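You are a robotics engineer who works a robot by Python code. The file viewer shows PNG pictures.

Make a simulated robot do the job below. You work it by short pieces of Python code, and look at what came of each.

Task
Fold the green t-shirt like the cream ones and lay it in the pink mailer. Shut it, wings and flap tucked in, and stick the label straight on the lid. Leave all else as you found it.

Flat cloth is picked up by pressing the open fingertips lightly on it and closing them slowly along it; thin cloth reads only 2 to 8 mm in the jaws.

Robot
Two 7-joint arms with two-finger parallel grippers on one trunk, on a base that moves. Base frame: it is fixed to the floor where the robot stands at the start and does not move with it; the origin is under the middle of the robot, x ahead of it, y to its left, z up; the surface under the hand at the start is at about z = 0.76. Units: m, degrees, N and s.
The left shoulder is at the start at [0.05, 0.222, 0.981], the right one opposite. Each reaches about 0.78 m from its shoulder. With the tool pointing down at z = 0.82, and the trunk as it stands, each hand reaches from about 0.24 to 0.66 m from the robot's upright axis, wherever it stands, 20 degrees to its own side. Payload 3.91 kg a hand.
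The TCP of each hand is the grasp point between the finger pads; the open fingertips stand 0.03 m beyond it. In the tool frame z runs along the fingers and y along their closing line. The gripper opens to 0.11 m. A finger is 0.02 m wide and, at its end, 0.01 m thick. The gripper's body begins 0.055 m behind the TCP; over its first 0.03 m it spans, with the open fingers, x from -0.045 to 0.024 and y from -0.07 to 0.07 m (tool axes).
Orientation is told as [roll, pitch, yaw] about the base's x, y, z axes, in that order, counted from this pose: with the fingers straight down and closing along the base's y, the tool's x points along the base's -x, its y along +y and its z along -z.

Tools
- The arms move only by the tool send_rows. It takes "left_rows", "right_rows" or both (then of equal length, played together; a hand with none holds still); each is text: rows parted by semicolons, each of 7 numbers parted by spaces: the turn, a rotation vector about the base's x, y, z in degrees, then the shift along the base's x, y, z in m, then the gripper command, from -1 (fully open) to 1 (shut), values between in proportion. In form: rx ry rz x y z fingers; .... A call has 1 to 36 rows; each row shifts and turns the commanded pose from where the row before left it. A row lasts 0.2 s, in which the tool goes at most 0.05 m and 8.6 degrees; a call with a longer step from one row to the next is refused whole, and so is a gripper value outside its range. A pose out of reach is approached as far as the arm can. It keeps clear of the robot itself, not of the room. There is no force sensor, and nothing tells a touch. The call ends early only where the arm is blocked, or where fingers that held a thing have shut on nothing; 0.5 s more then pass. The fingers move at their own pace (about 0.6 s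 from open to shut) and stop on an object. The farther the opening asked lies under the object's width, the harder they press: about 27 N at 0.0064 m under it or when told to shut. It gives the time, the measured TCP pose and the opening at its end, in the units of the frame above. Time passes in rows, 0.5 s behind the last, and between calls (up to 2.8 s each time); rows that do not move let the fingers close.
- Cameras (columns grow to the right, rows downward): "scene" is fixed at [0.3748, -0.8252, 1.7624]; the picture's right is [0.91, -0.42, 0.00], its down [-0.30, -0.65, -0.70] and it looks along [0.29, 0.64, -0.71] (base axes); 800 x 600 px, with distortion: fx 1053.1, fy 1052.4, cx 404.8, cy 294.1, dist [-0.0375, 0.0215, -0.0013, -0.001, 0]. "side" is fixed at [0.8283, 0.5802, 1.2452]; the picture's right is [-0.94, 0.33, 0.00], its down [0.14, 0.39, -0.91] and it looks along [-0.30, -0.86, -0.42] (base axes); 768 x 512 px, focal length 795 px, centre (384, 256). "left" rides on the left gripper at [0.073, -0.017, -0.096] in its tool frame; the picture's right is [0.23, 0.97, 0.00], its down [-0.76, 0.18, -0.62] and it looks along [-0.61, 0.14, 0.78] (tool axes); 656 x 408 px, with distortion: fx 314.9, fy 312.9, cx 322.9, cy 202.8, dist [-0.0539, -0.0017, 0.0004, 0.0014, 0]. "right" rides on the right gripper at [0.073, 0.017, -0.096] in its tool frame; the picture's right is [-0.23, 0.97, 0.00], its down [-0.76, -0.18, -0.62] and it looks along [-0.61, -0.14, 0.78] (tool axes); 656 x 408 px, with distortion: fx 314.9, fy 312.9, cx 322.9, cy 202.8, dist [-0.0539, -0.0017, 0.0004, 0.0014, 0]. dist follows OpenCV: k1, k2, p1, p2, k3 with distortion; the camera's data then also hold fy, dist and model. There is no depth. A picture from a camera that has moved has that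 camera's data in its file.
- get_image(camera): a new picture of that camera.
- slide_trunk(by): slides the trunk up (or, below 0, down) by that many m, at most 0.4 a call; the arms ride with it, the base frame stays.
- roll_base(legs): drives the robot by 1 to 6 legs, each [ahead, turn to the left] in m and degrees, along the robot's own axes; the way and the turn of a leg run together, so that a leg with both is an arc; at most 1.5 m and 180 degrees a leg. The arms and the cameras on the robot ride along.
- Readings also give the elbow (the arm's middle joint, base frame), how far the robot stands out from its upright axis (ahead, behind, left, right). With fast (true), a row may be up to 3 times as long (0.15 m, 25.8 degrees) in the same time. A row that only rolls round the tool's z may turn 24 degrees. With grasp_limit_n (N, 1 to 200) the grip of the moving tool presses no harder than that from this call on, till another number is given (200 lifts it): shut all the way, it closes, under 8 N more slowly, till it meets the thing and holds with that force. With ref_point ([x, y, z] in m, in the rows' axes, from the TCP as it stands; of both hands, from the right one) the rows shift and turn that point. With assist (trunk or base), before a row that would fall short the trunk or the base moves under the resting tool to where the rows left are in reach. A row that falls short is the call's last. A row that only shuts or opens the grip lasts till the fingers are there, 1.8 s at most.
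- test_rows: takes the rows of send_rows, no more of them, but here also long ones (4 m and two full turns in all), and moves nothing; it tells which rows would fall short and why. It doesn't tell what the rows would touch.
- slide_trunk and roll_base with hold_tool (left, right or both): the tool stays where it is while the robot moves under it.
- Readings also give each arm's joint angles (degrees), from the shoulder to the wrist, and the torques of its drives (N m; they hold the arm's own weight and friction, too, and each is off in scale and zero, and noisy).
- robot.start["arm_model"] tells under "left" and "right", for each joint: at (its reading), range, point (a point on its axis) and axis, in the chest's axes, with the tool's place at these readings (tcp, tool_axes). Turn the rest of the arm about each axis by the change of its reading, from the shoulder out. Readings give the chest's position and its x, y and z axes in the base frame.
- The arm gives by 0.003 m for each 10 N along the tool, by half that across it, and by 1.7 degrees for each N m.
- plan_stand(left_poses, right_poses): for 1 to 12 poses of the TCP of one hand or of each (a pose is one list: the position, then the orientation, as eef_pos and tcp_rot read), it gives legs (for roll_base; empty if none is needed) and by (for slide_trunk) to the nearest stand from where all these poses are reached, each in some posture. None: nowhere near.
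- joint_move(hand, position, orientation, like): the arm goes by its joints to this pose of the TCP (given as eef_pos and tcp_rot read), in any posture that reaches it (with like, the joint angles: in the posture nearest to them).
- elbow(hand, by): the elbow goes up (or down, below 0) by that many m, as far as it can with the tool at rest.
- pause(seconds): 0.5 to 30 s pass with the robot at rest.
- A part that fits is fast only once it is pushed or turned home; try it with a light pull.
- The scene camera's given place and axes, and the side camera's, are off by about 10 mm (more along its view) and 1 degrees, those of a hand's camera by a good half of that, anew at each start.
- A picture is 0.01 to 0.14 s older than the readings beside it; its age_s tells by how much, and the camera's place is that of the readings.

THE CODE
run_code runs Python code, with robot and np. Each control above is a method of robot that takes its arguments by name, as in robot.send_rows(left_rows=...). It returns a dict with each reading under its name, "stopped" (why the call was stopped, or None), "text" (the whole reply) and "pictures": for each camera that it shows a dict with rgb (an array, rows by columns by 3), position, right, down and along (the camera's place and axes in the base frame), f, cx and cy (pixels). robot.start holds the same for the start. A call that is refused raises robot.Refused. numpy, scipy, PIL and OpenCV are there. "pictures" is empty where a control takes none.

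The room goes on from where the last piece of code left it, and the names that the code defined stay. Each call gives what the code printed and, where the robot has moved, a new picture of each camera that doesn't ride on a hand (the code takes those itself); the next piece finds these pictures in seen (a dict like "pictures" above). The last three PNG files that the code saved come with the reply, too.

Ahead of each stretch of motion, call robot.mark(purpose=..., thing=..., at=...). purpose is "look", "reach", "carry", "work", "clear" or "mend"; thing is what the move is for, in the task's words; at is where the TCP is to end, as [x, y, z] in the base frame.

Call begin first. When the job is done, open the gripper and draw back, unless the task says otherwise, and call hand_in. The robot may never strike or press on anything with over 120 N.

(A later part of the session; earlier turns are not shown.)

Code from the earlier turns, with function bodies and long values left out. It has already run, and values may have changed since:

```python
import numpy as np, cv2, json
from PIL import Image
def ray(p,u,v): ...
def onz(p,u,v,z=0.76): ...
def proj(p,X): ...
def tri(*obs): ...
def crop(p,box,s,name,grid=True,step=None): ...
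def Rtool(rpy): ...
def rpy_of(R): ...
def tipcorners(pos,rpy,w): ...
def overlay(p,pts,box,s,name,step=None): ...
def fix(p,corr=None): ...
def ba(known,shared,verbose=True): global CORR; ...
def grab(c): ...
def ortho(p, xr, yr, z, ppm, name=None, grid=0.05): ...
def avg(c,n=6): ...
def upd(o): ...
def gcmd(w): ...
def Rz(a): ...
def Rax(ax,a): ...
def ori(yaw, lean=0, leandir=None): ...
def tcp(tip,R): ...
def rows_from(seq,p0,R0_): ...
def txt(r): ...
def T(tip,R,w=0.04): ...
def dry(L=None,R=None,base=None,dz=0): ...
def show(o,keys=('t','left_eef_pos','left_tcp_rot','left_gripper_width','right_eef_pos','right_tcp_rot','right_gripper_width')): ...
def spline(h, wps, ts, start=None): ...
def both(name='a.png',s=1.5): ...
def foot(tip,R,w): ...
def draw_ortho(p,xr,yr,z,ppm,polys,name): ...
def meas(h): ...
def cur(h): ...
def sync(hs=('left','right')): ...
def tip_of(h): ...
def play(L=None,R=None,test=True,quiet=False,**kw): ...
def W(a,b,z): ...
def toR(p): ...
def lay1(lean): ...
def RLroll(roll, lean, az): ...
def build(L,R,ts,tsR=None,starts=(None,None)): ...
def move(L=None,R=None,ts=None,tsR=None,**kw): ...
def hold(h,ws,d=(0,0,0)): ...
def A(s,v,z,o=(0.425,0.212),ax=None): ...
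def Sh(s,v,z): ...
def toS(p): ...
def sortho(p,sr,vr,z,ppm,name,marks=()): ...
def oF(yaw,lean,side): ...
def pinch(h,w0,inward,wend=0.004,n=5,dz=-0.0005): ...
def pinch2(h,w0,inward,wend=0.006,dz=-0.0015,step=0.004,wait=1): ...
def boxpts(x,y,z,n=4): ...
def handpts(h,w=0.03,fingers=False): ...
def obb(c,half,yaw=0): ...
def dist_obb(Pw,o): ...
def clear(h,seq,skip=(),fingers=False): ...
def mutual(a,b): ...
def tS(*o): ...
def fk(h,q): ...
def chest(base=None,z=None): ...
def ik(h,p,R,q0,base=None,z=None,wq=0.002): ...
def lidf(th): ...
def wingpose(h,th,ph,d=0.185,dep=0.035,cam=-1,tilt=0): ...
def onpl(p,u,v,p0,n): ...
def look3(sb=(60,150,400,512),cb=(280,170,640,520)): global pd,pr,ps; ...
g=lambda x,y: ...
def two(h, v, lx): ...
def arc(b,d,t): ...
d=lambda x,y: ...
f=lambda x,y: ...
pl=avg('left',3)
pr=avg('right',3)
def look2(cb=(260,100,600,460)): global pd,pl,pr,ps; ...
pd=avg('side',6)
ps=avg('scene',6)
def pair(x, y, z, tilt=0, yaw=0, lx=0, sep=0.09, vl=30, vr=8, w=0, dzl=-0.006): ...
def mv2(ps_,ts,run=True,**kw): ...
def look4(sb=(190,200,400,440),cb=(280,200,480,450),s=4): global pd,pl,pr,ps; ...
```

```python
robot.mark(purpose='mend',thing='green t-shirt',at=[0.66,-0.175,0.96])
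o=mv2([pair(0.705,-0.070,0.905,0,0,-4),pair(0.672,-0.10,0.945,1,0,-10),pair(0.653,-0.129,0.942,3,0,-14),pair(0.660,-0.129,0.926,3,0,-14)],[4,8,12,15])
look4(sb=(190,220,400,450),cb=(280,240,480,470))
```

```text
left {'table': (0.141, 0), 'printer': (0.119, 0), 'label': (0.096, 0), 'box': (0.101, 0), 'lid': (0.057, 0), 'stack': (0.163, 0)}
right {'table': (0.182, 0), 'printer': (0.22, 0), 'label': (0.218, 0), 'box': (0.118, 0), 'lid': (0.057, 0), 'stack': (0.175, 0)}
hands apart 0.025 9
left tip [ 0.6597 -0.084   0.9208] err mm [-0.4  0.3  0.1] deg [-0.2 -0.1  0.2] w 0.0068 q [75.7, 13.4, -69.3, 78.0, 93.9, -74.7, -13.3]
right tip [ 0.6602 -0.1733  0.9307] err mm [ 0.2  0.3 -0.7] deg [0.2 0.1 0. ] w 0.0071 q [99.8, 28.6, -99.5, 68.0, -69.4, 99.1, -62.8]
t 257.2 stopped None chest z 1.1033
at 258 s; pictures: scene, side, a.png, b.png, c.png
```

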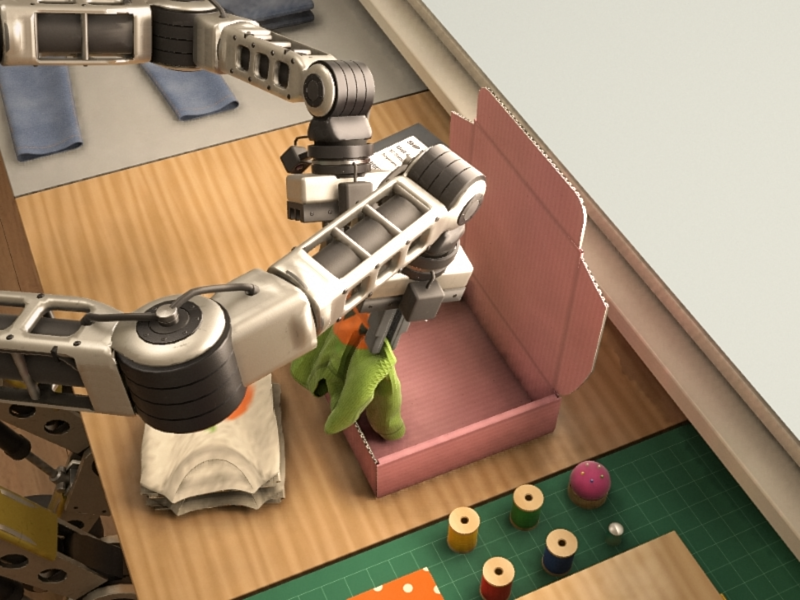

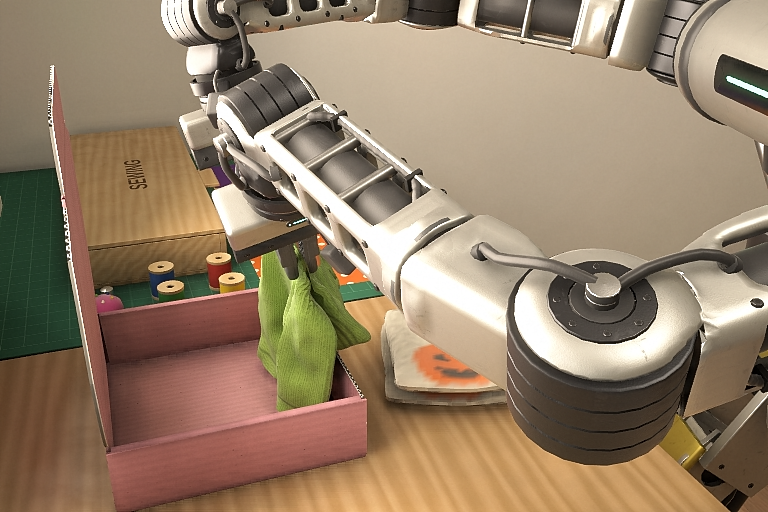

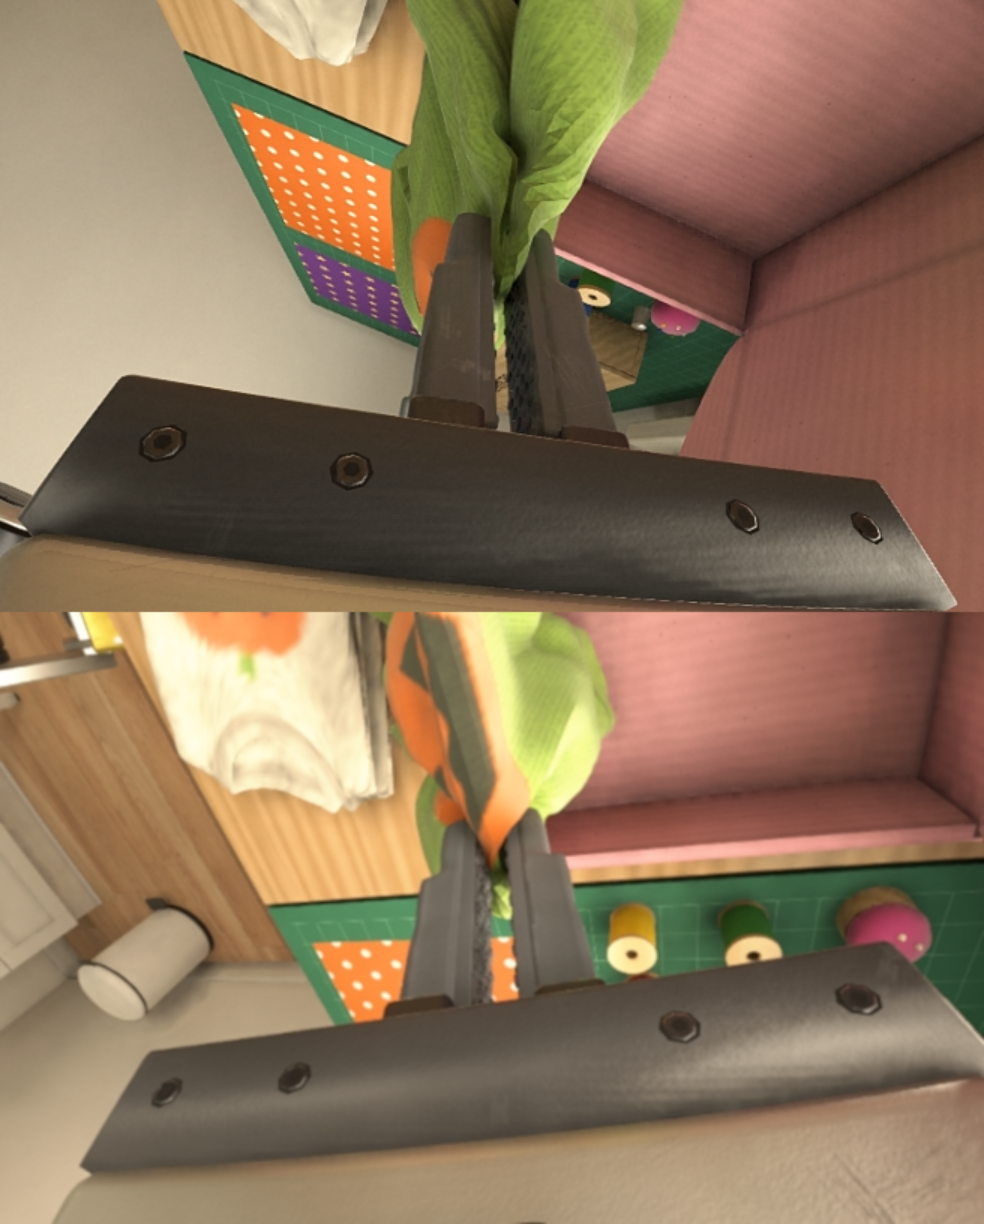

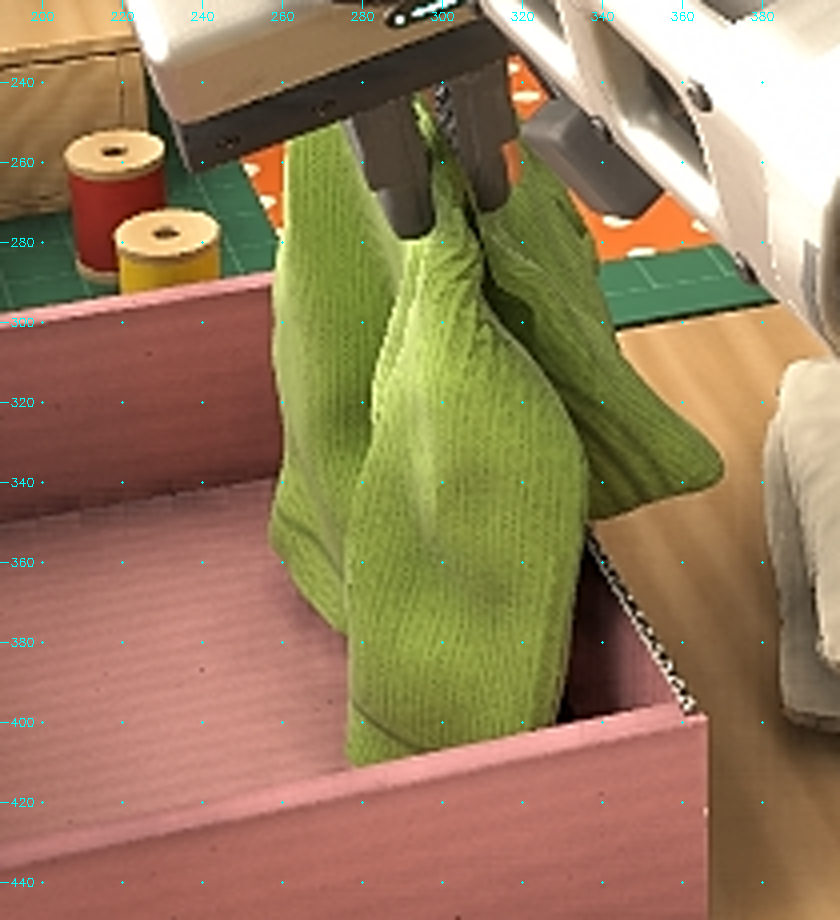

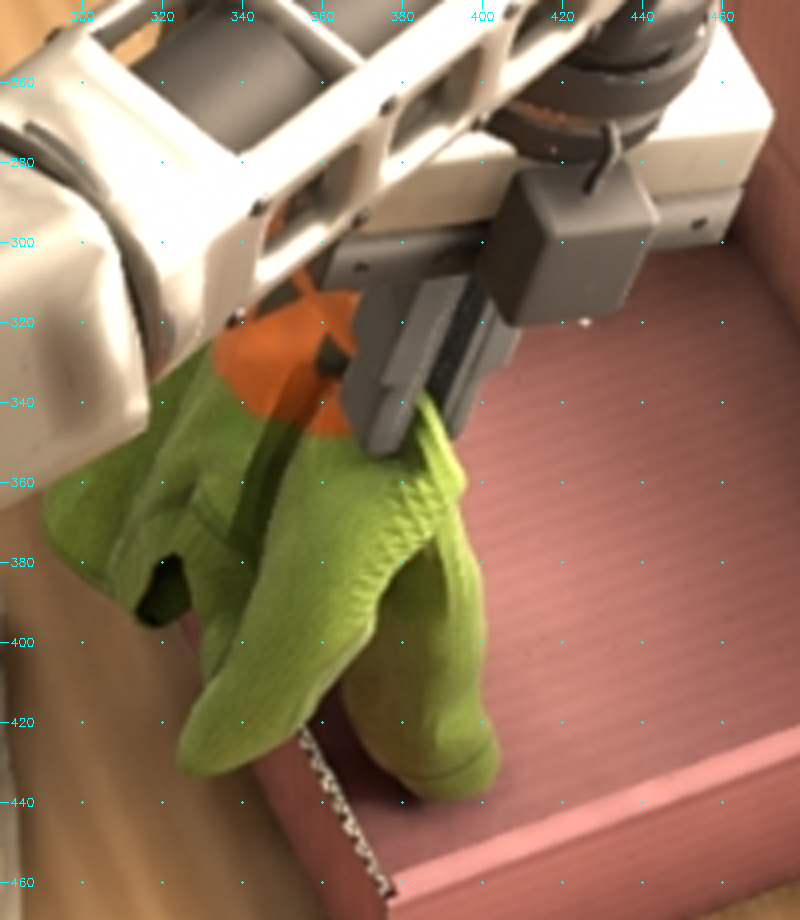

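```python
for uv in((277,408),(258,355),(276,378)): print(uv,onz(pd,*uv,0.766).round(3))
for uv in((328,400),(335,340)):
    o_,r_=ray(pd,*uv);Pp=np.array([o_+r_*(y-o_[1])/r_[1] for y in(-0.09,-0.07,-0.05,-0.03,-0.01)]);print(uv);print(np.c_[Pp,proj(pl,Pp)].round(3))
for uv in((404,432),(392,439),(378,430)): print(uv,onz(ps,*uv,0.767).round(3))
crop(pl,(230,0,480,200),4,'a.png')
```

```text
(277, 408) [ 0.691 -0.084  0.766]
(258, 355) [ 0.688 -0.19   0.766]
(276, 378) [ 0.68  -0.137  0.766]
(328, 400)
[[   0.636   -0.09     0.758  380.361  -44.228]
 [   0.641   -0.07     0.773  393.572  -59.645]
 [   0.647   -0.05     0.787  410.406  -79.064]
 [   0.653   -0.03     0.802  432.456 -104.068]
 [   0.658   -0.01     0.817  462.189 -136.814]]
(335, 340)
[[  0.627  -0.09    0.829 331.386  16.561]
 [  0.632  -0.07    0.842 341.807   4.275]
 [  0.638  -0.05    0.854 355.691 -11.985]
 [  0.644  -0.03    0.867 375.056 -34.445]
 [  0.65   -0.01    0.879 403.768 -67.225]]
(404, 432) [ 0.69  -0.18   0.767]
(392, 439) [ 0.673 -0.183  0.767]
(378, 430) [ 0.663 -0.165  0.767]
at 258 s; pictures: a.png
```

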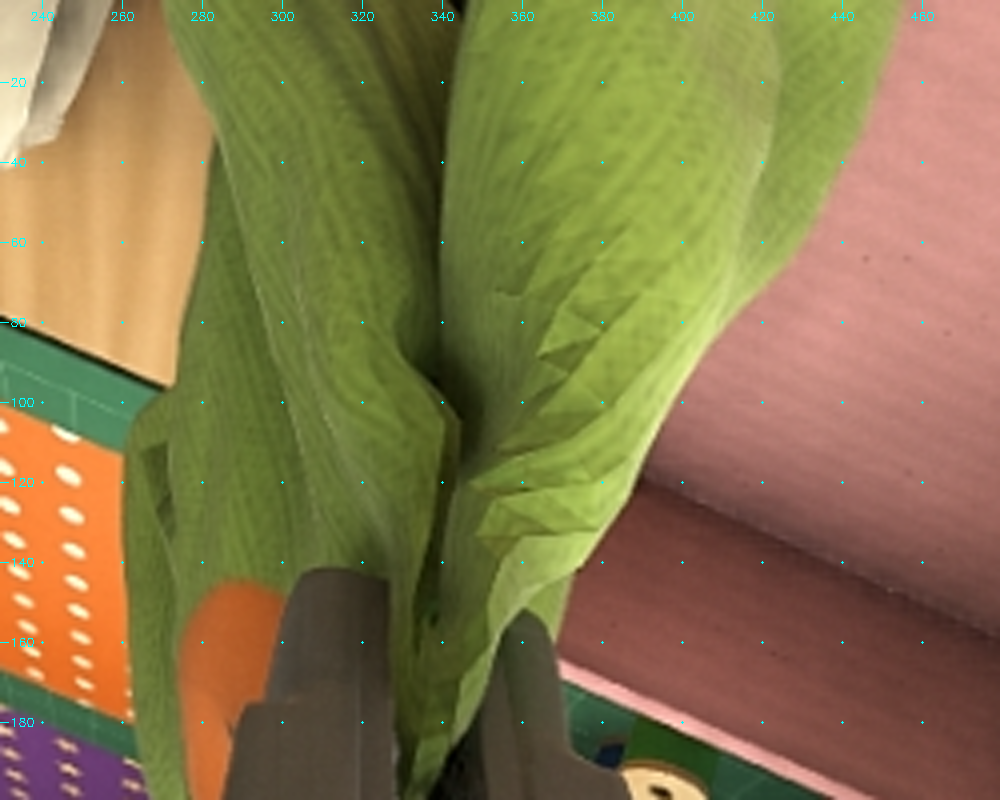

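```python
robot.mark(purpose='mend',thing='green t-shirt',at=[0.65,-0.13,0.96])
o=mv2([pair(0.658,-0.100,0.926,6,0,-14),pair(0.648,-0.080,0.927,6,4,-14)],[4,8])
look4(sb=(190,220,400,450),cb=(260,220,460,450))
```

```text
left {'table': (0.186, 3), 'printer': (0.185, 5), 'label': (0.171, 7), 'box': (0.13, 3), 'lid': (0.092, 0), 'stack': (0.196, 2)}
right {'table': (0.235, 0), 'printer': (0.279, 7), 'label': (0.27, 7), 'box': (0.171, 0), 'lid': (0.09, 0), 'stack': (0.239, 7)}
hands apart 0.025 5
left tip [ 0.6444 -0.0362  0.9194] err mm [-0.4 -0.5  0.1] deg [-0.  0. -0.] w 0.0068 q [71.3, 25.2, -67.2, 94.3, 92.0, -71.3, -6.6]
right tip [ 0.6515 -0.1241  0.9348] err mm [0.4 0.2 0.1] deg [ 0.  -0.1 -0.3] w 0.0071 q [100.8, 24.0, -99.2, 73.4, -70.1, 98.8, -56.4]
t 260.3 stopped None chest z 1.1033
at 261 s; pictures: scene, side, a.png, b.png, c.png
```

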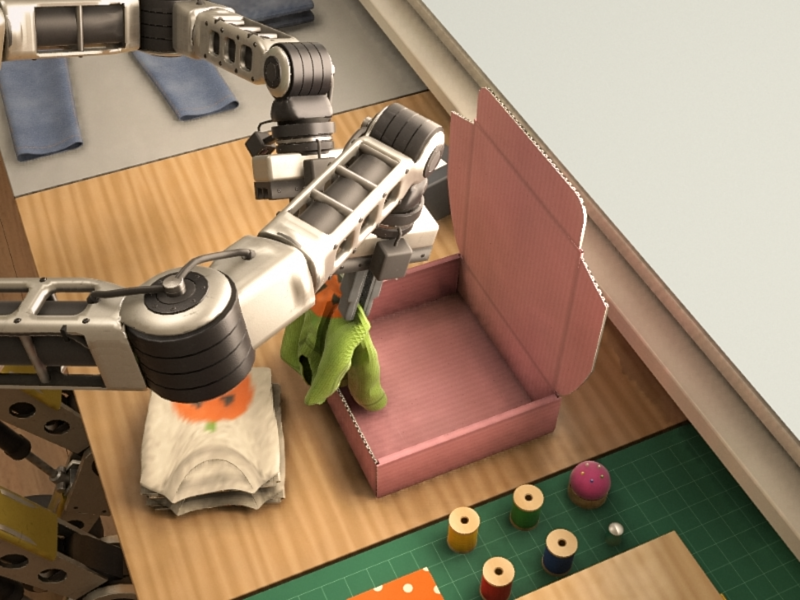

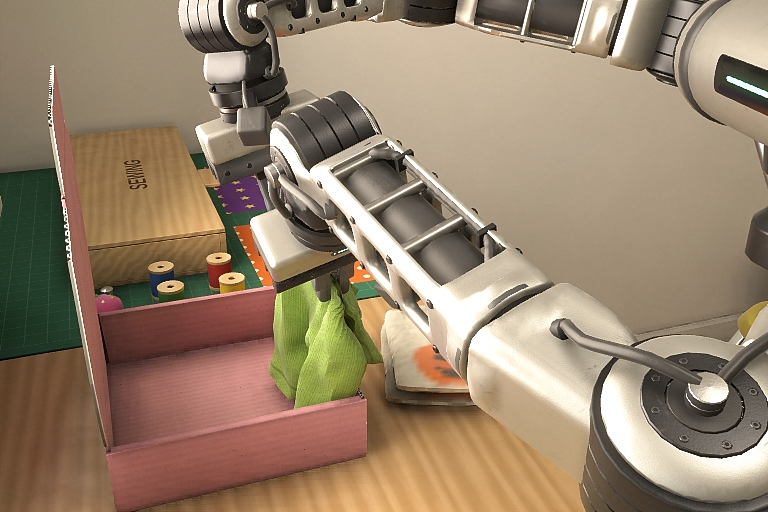

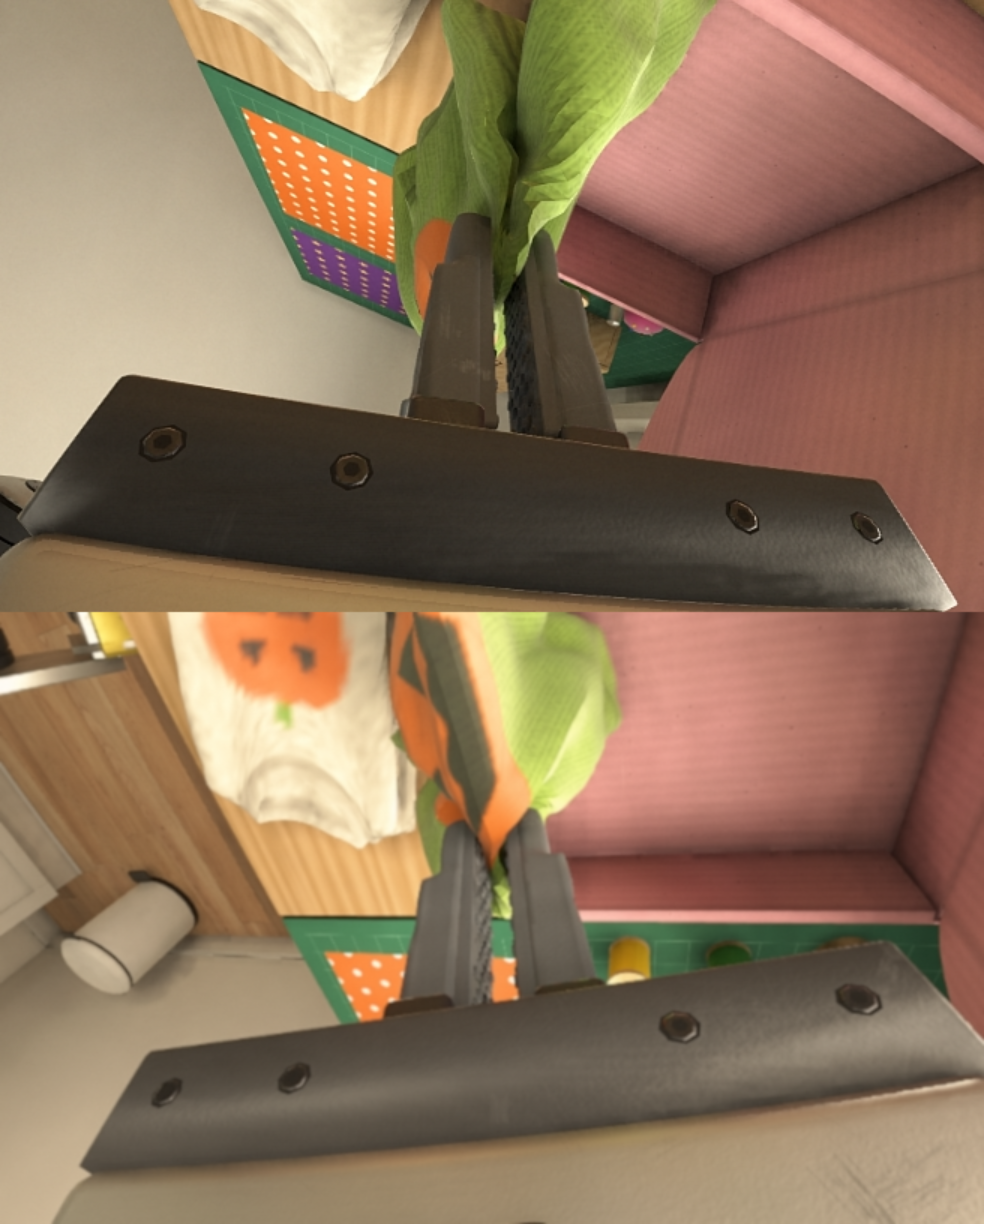

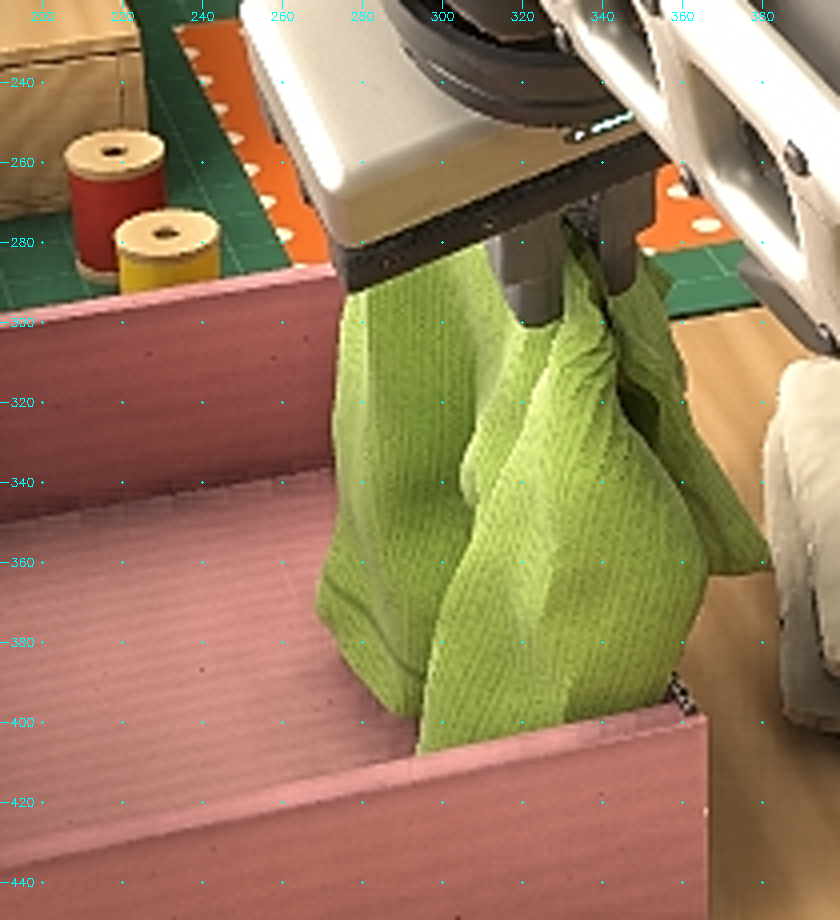

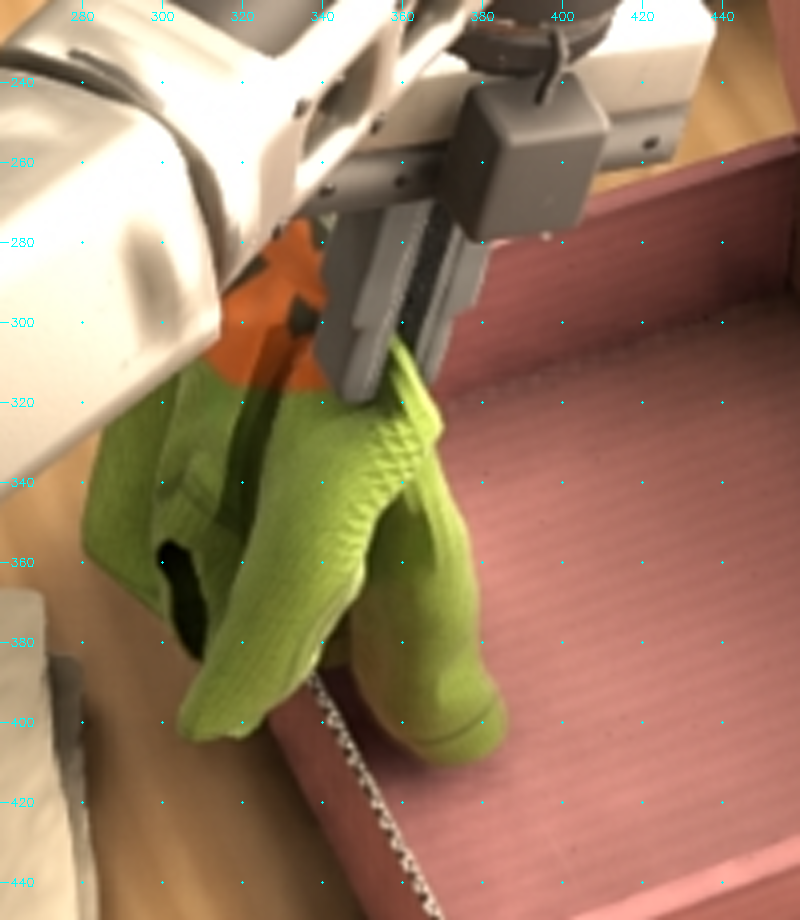

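```python
PS=[pair(0.648,-0.115,0.941,3,0,-15),pair(0.641,-0.136,0.937,3,0,-16),pair(0.657,-0.133,0.924,3,0,-14),pair(0.715,-0.130,0.912,2,0,-8),pair(0.768,-0.129,0.875,1,0,4),pair(0.794,-0.129,0.83,0,0,14),pair(0.798,-0.129,0.80,0,0,16)]
mv2(PS,[3,6,9,13,18,23,27],run=False)
a,b=build([p[0] for p in PS],[p[1] for p in PS],[3,6,9,13,18,23,27])
wall=(np.array([0.74,0.005,0.792]),np.array([0.114,0.005,0.032]),np.eye(3))
print('left to wall',min(dist_obb(handpts('left',0.035,True)@Q.T+p,wall) for p,Q,w in a))
```

```text
left {'table': (0.069, 26), 'printer': (0.081, 26), 'label': (0.074, 26), 'box': (0.013, 26), 'lid': (0.003, 26), 'stack': (0.138, 26)}
right {'table': (0.101, 26), 'printer': (0.239, 26), 'label': (0.244, 26), 'box': (0.037, 26), 'lid': (0.008, 26), 'stack': (0.171, 26)}
hands apart 0.025 24
every row is in reach
left to wall 0.024419926808340087
at 261 s; pictures: scene, side
```

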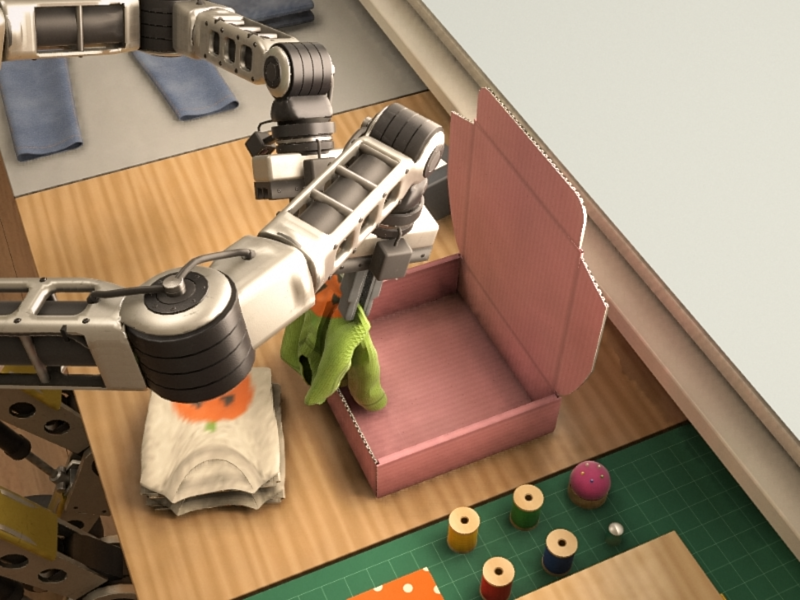

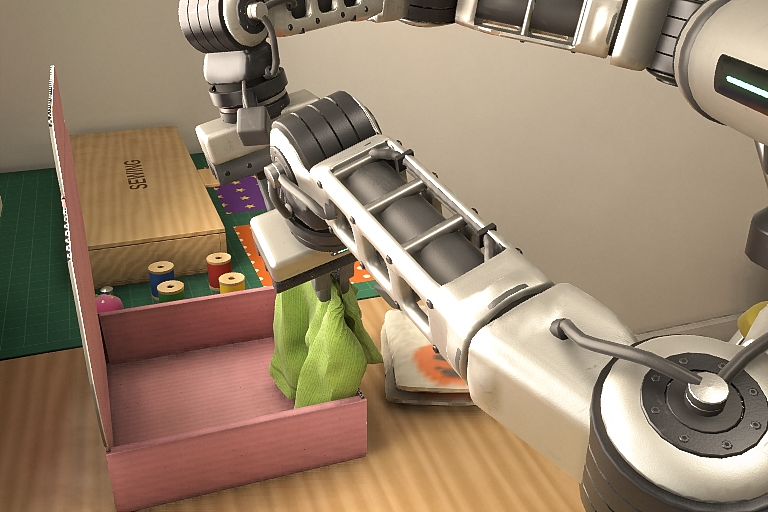

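```python
PS=[pair(0.648,-0.115,0.941,3,0,-15),pair(0.641,-0.136,0.937,3,0,-16),pair(0.657,-0.133,0.924,3,0,-14),pair(0.715,-0.130,0.912,2,0,-8),pair(0.768,-0.129,0.875,1,0,6),pair(0.791,-0.129,0.83,0,0,16),pair(0.793,-0.129,0.798,0,0,18)]
robot.mark(purpose='carry',thing='green t-shirt',at=[0.785,-0.178,0.83])
o=mv2(PS,[3,6,9,13,18,23,27])
look4(sb=(90,280,380,480),cb=(300,240,560,470),s=3)
```

```text
left {'table': (0.065, 26), 'printer': (0.085, 26), 'label': (0.075, 26), 'box': (0.008, 26), 'lid': (0.01, 22), 'stack': (0.13, 26)}
right {'table': (0.096, 26), 'printer': (0.24, 26), 'label': (0.245, 26), 'box': (0.032, 26), 'lid': (0.015, 21), 'stack': (0.163, 26)}
hands apart 0.025 24
left tip [ 0.7924 -0.0846  0.7957] err mm [-0.6 -0.7  0.8] deg [ 0.2  0.  -0.1] w 0.0066 q [70.4, 8.5, -81.0, 60.8, 68.0, -51.3, -29.3]
right tip [ 0.7934 -0.1734  0.8016] err mm [0.5 0.7 0.6] deg [-0.1  0.3 -0.2] w 0.007 q [84.6, 25.0, -99.9, 58.7, -86.4, 57.7, -71.1]
t 267.1 stopped None chest z 1.1026
at 268 s; pictures: scene, side, a.png, b.png, c.png
```

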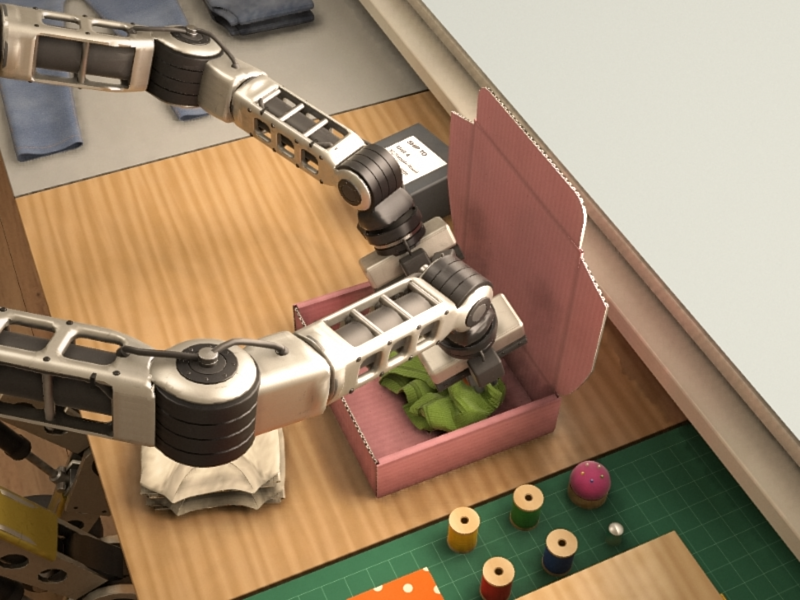

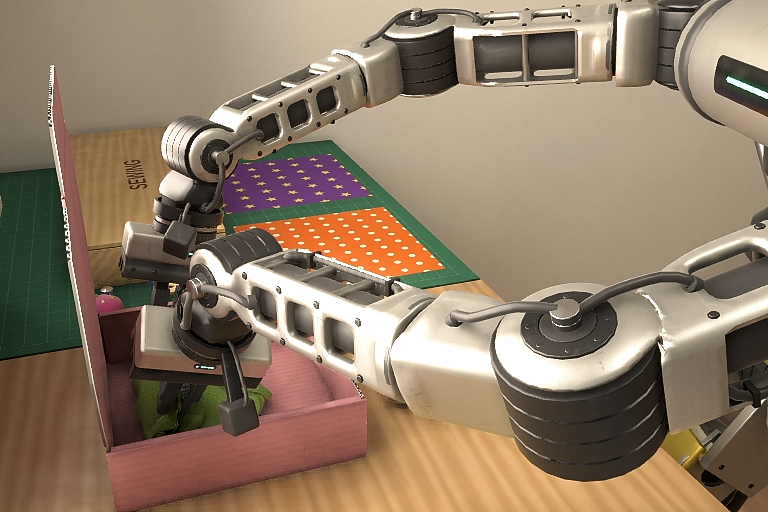

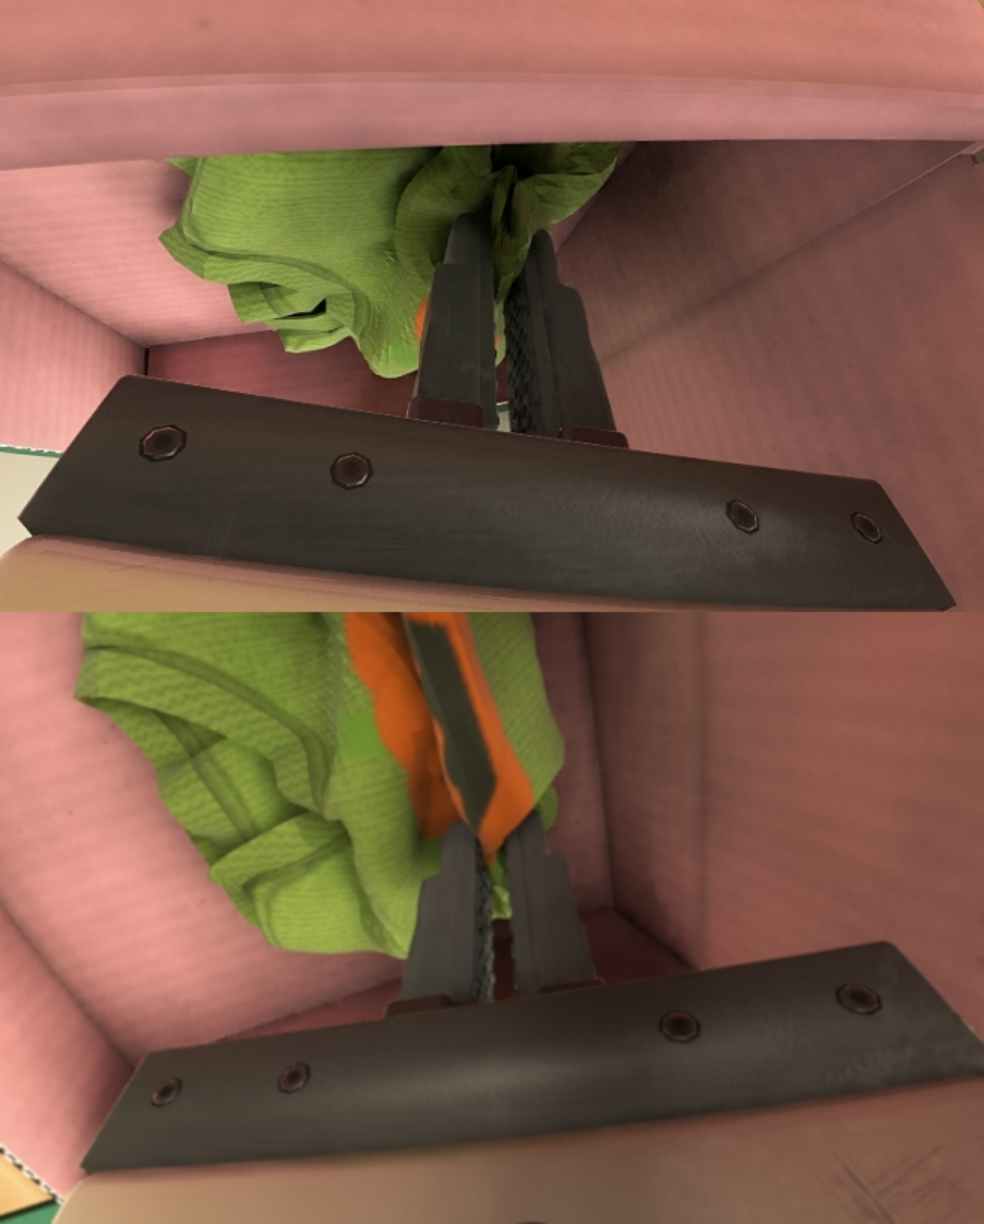

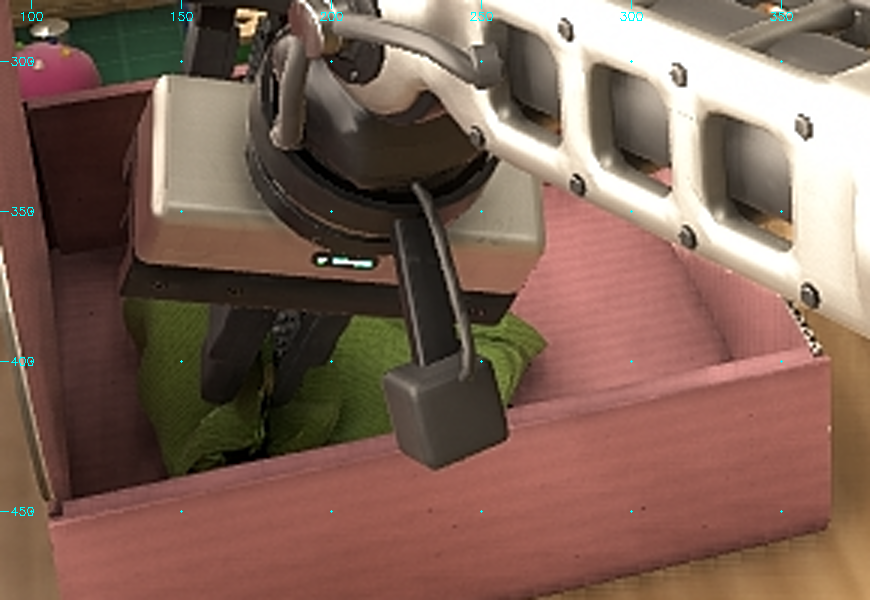

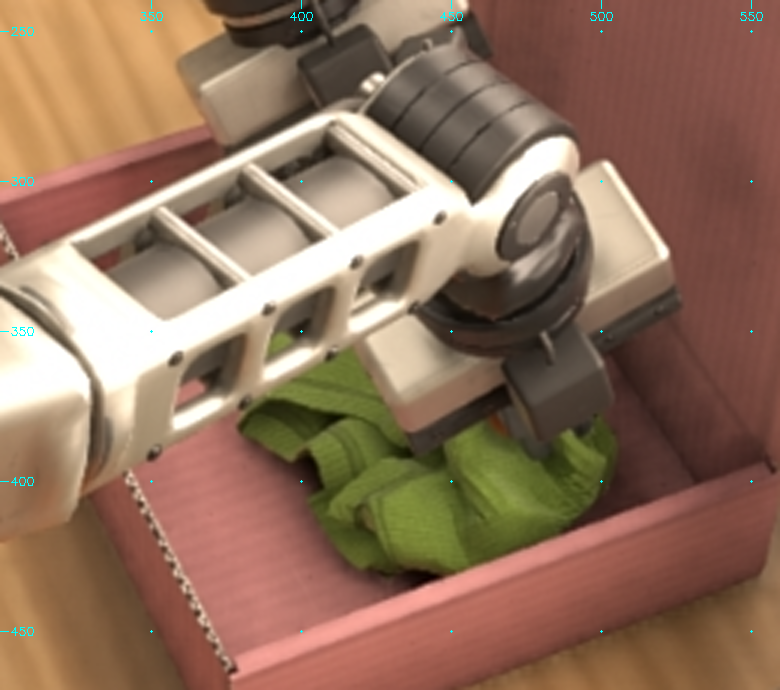

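```python
Lp,Rp_=pair(0.793,-0.129,0.798,0,0,18,w=0.03)
l=[Lp,T(np.array([0.772,-0.055,0.86]),two('left',30,14),0.035),T(np.array([0.74,0.0,0.93]),two('left',20,5),0.035)]
r=[Rp_,T(np.array([0.772,-0.185,0.86]),two('right',8,14),0.035),T(np.array([0.735,-0.21,0.93]),two('right',0,0),0.035)]
a,b=build(l,r,[3,7,12]);clear('left',a,fingers=True,skip=('box',));clear('right',b,fingers=True,skip=('box',));mutual(a,b)
robot.mark(purpose='clear',thing='green t-shirt',at=[float(x) for x in r[-1][0]])
o=play(a,b);look4(sb=(90,280,380,480),cb=(300,240,560,470),s=3)
```

```text
left {'table': (0.022, 2), 'printer': (0.085, 1), 'label': (0.075, 1), 'lid': (0.01, 0), 'stack': (0.13, 1)}
right {'table': (0.031, 2), 'printer': (0.24, 0), 'label': (0.245, 0), 'lid': (0.016, 0), 'stack': (0.163, 0)}
hands apart 0.025 0
left tip [0.7401 0.0006 0.9307] err mm [0.1 0.5 0.7] deg [0.1 0.  0. ] w 0.0357 q [84.6, 20.7, -75.2, 80.0, 84.5, -81.3, -19.5]
right tip [ 0.7358 -0.2093  0.9307] err mm [0.7 0.8 0.7] deg [-0.1 -0.1  0. ] w 0.0342 q [100.7, 24.5, -101.7, 57.3, -78.0, 89.2, -71.7]
t 271.2 stopped None chest z 1.1026
at 271 s; pictures: scene, side, a.png, b.png, c.png
```

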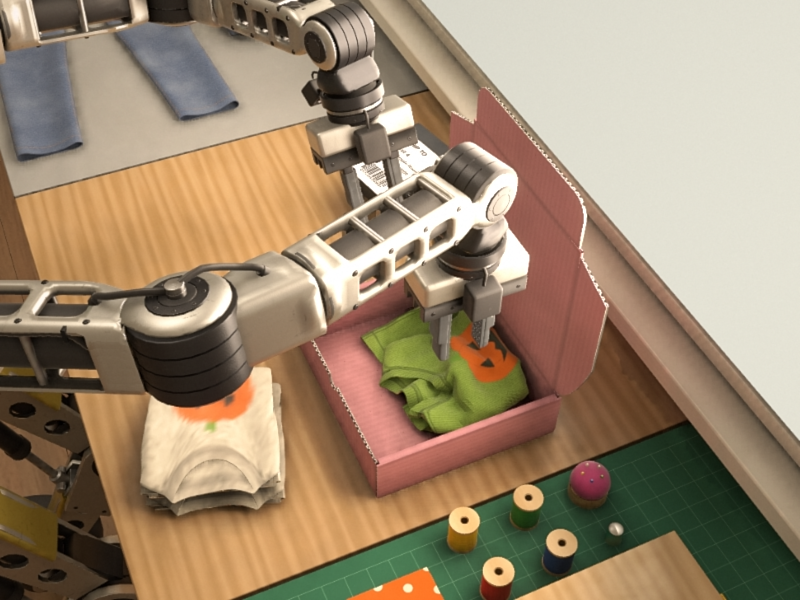

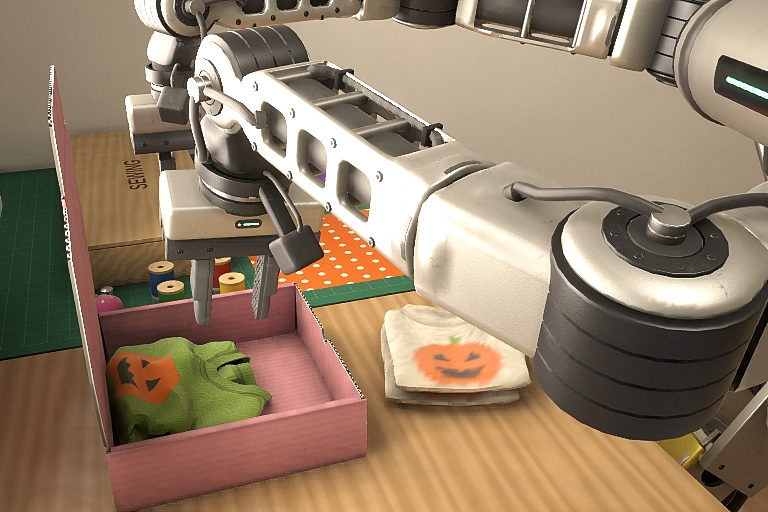

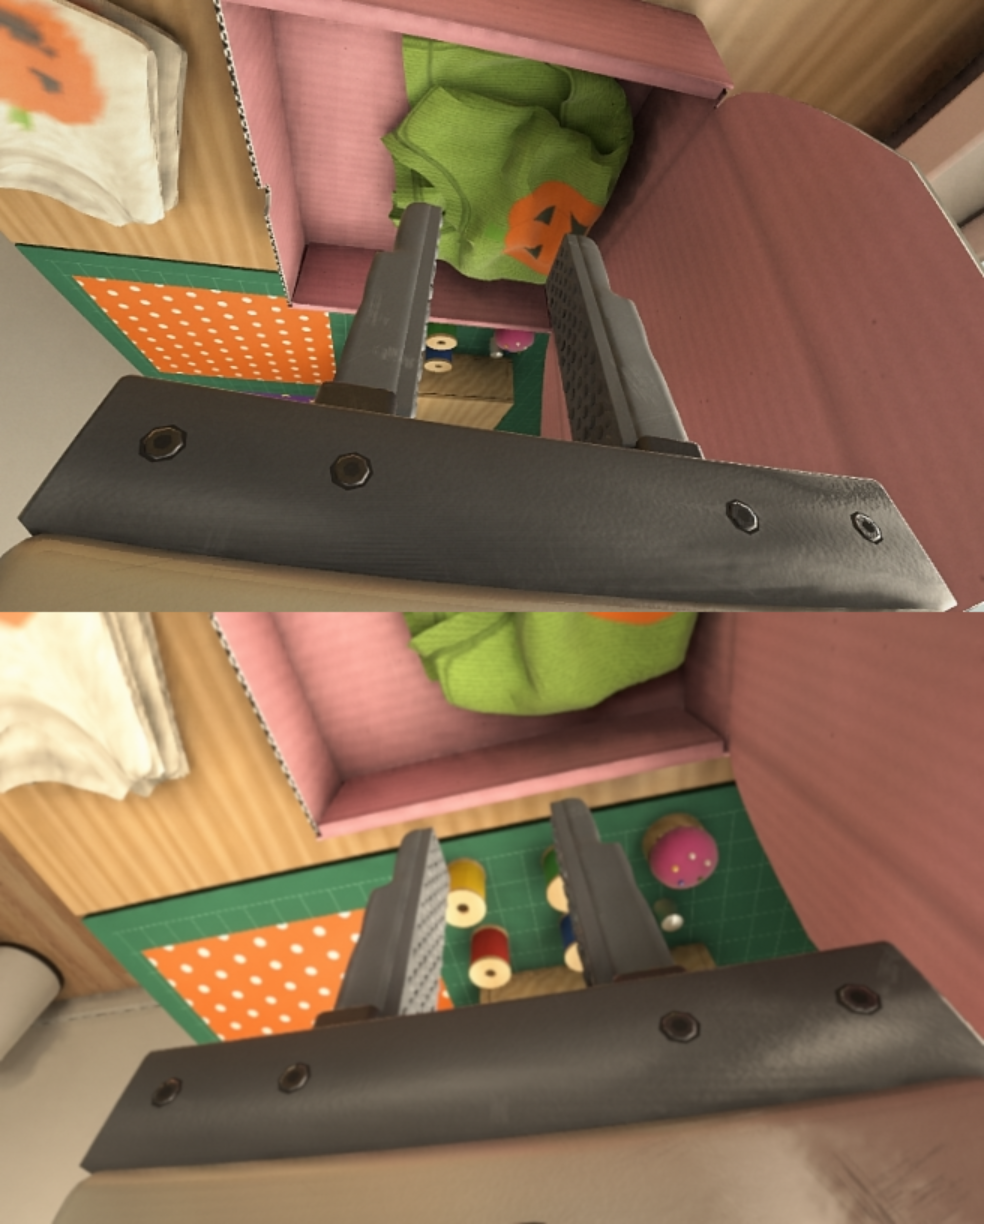

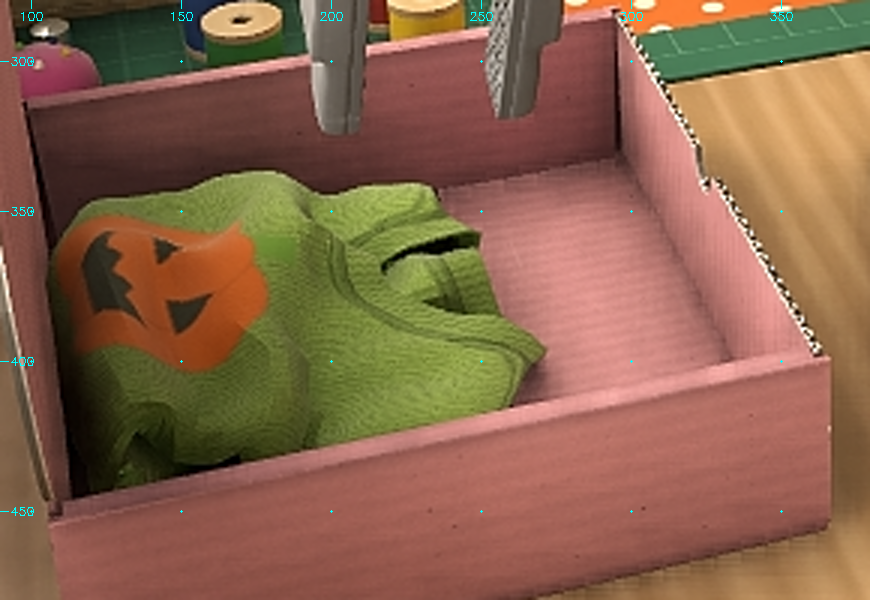

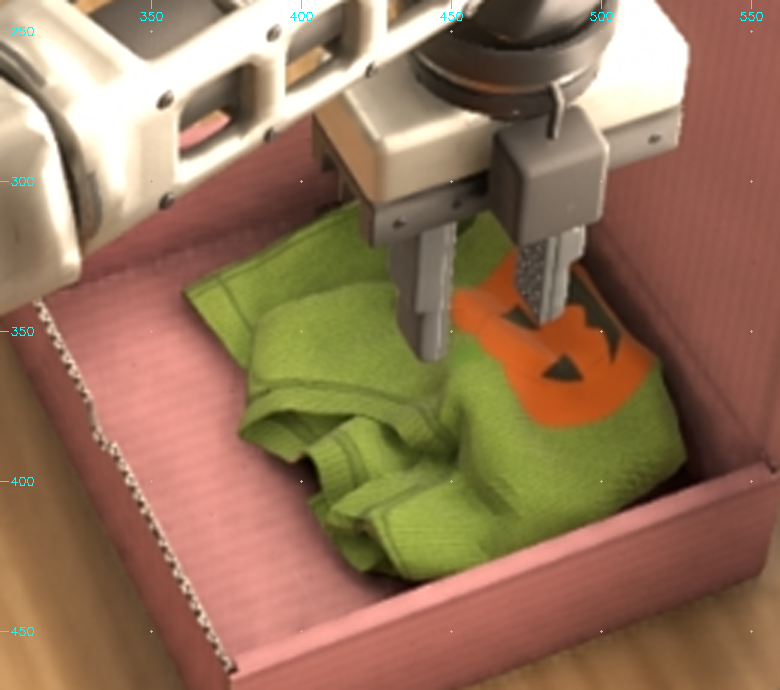

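```python
pl=avg('left',5);pr=avg('right',5);ps=avg('scene',6);pd=avg('side',6);La33,Ra33,Sa33,Da33=pl,pr,ps,pd
def gam(im,g=0.7,k=1.15): return np.clip(255*k*(im/255.)**g,0,255).astype('u1')
ims=[]
for p in(ps,pl,pd,pr):
    q=dict(p);q['rgb']=gam(p['rgb']);ortho(q,(0.62,0.87),(-0.25,0.02),0.775,2400,'t.png');ims.append(np.array(Image.open('t.png')))
Image.fromarray(np.vstack([np.hstack(ims[:2]),np.hstack(ims[2:])])).save('a.png')
crop(gam(pl['rgb']),(240,10,440,200),5,'b.png');crop(gam(ps['rgb']),(350,295,540,445),6,'c.png')
```

```text
at 271 s; pictures: a.png, b.png, c.png
```

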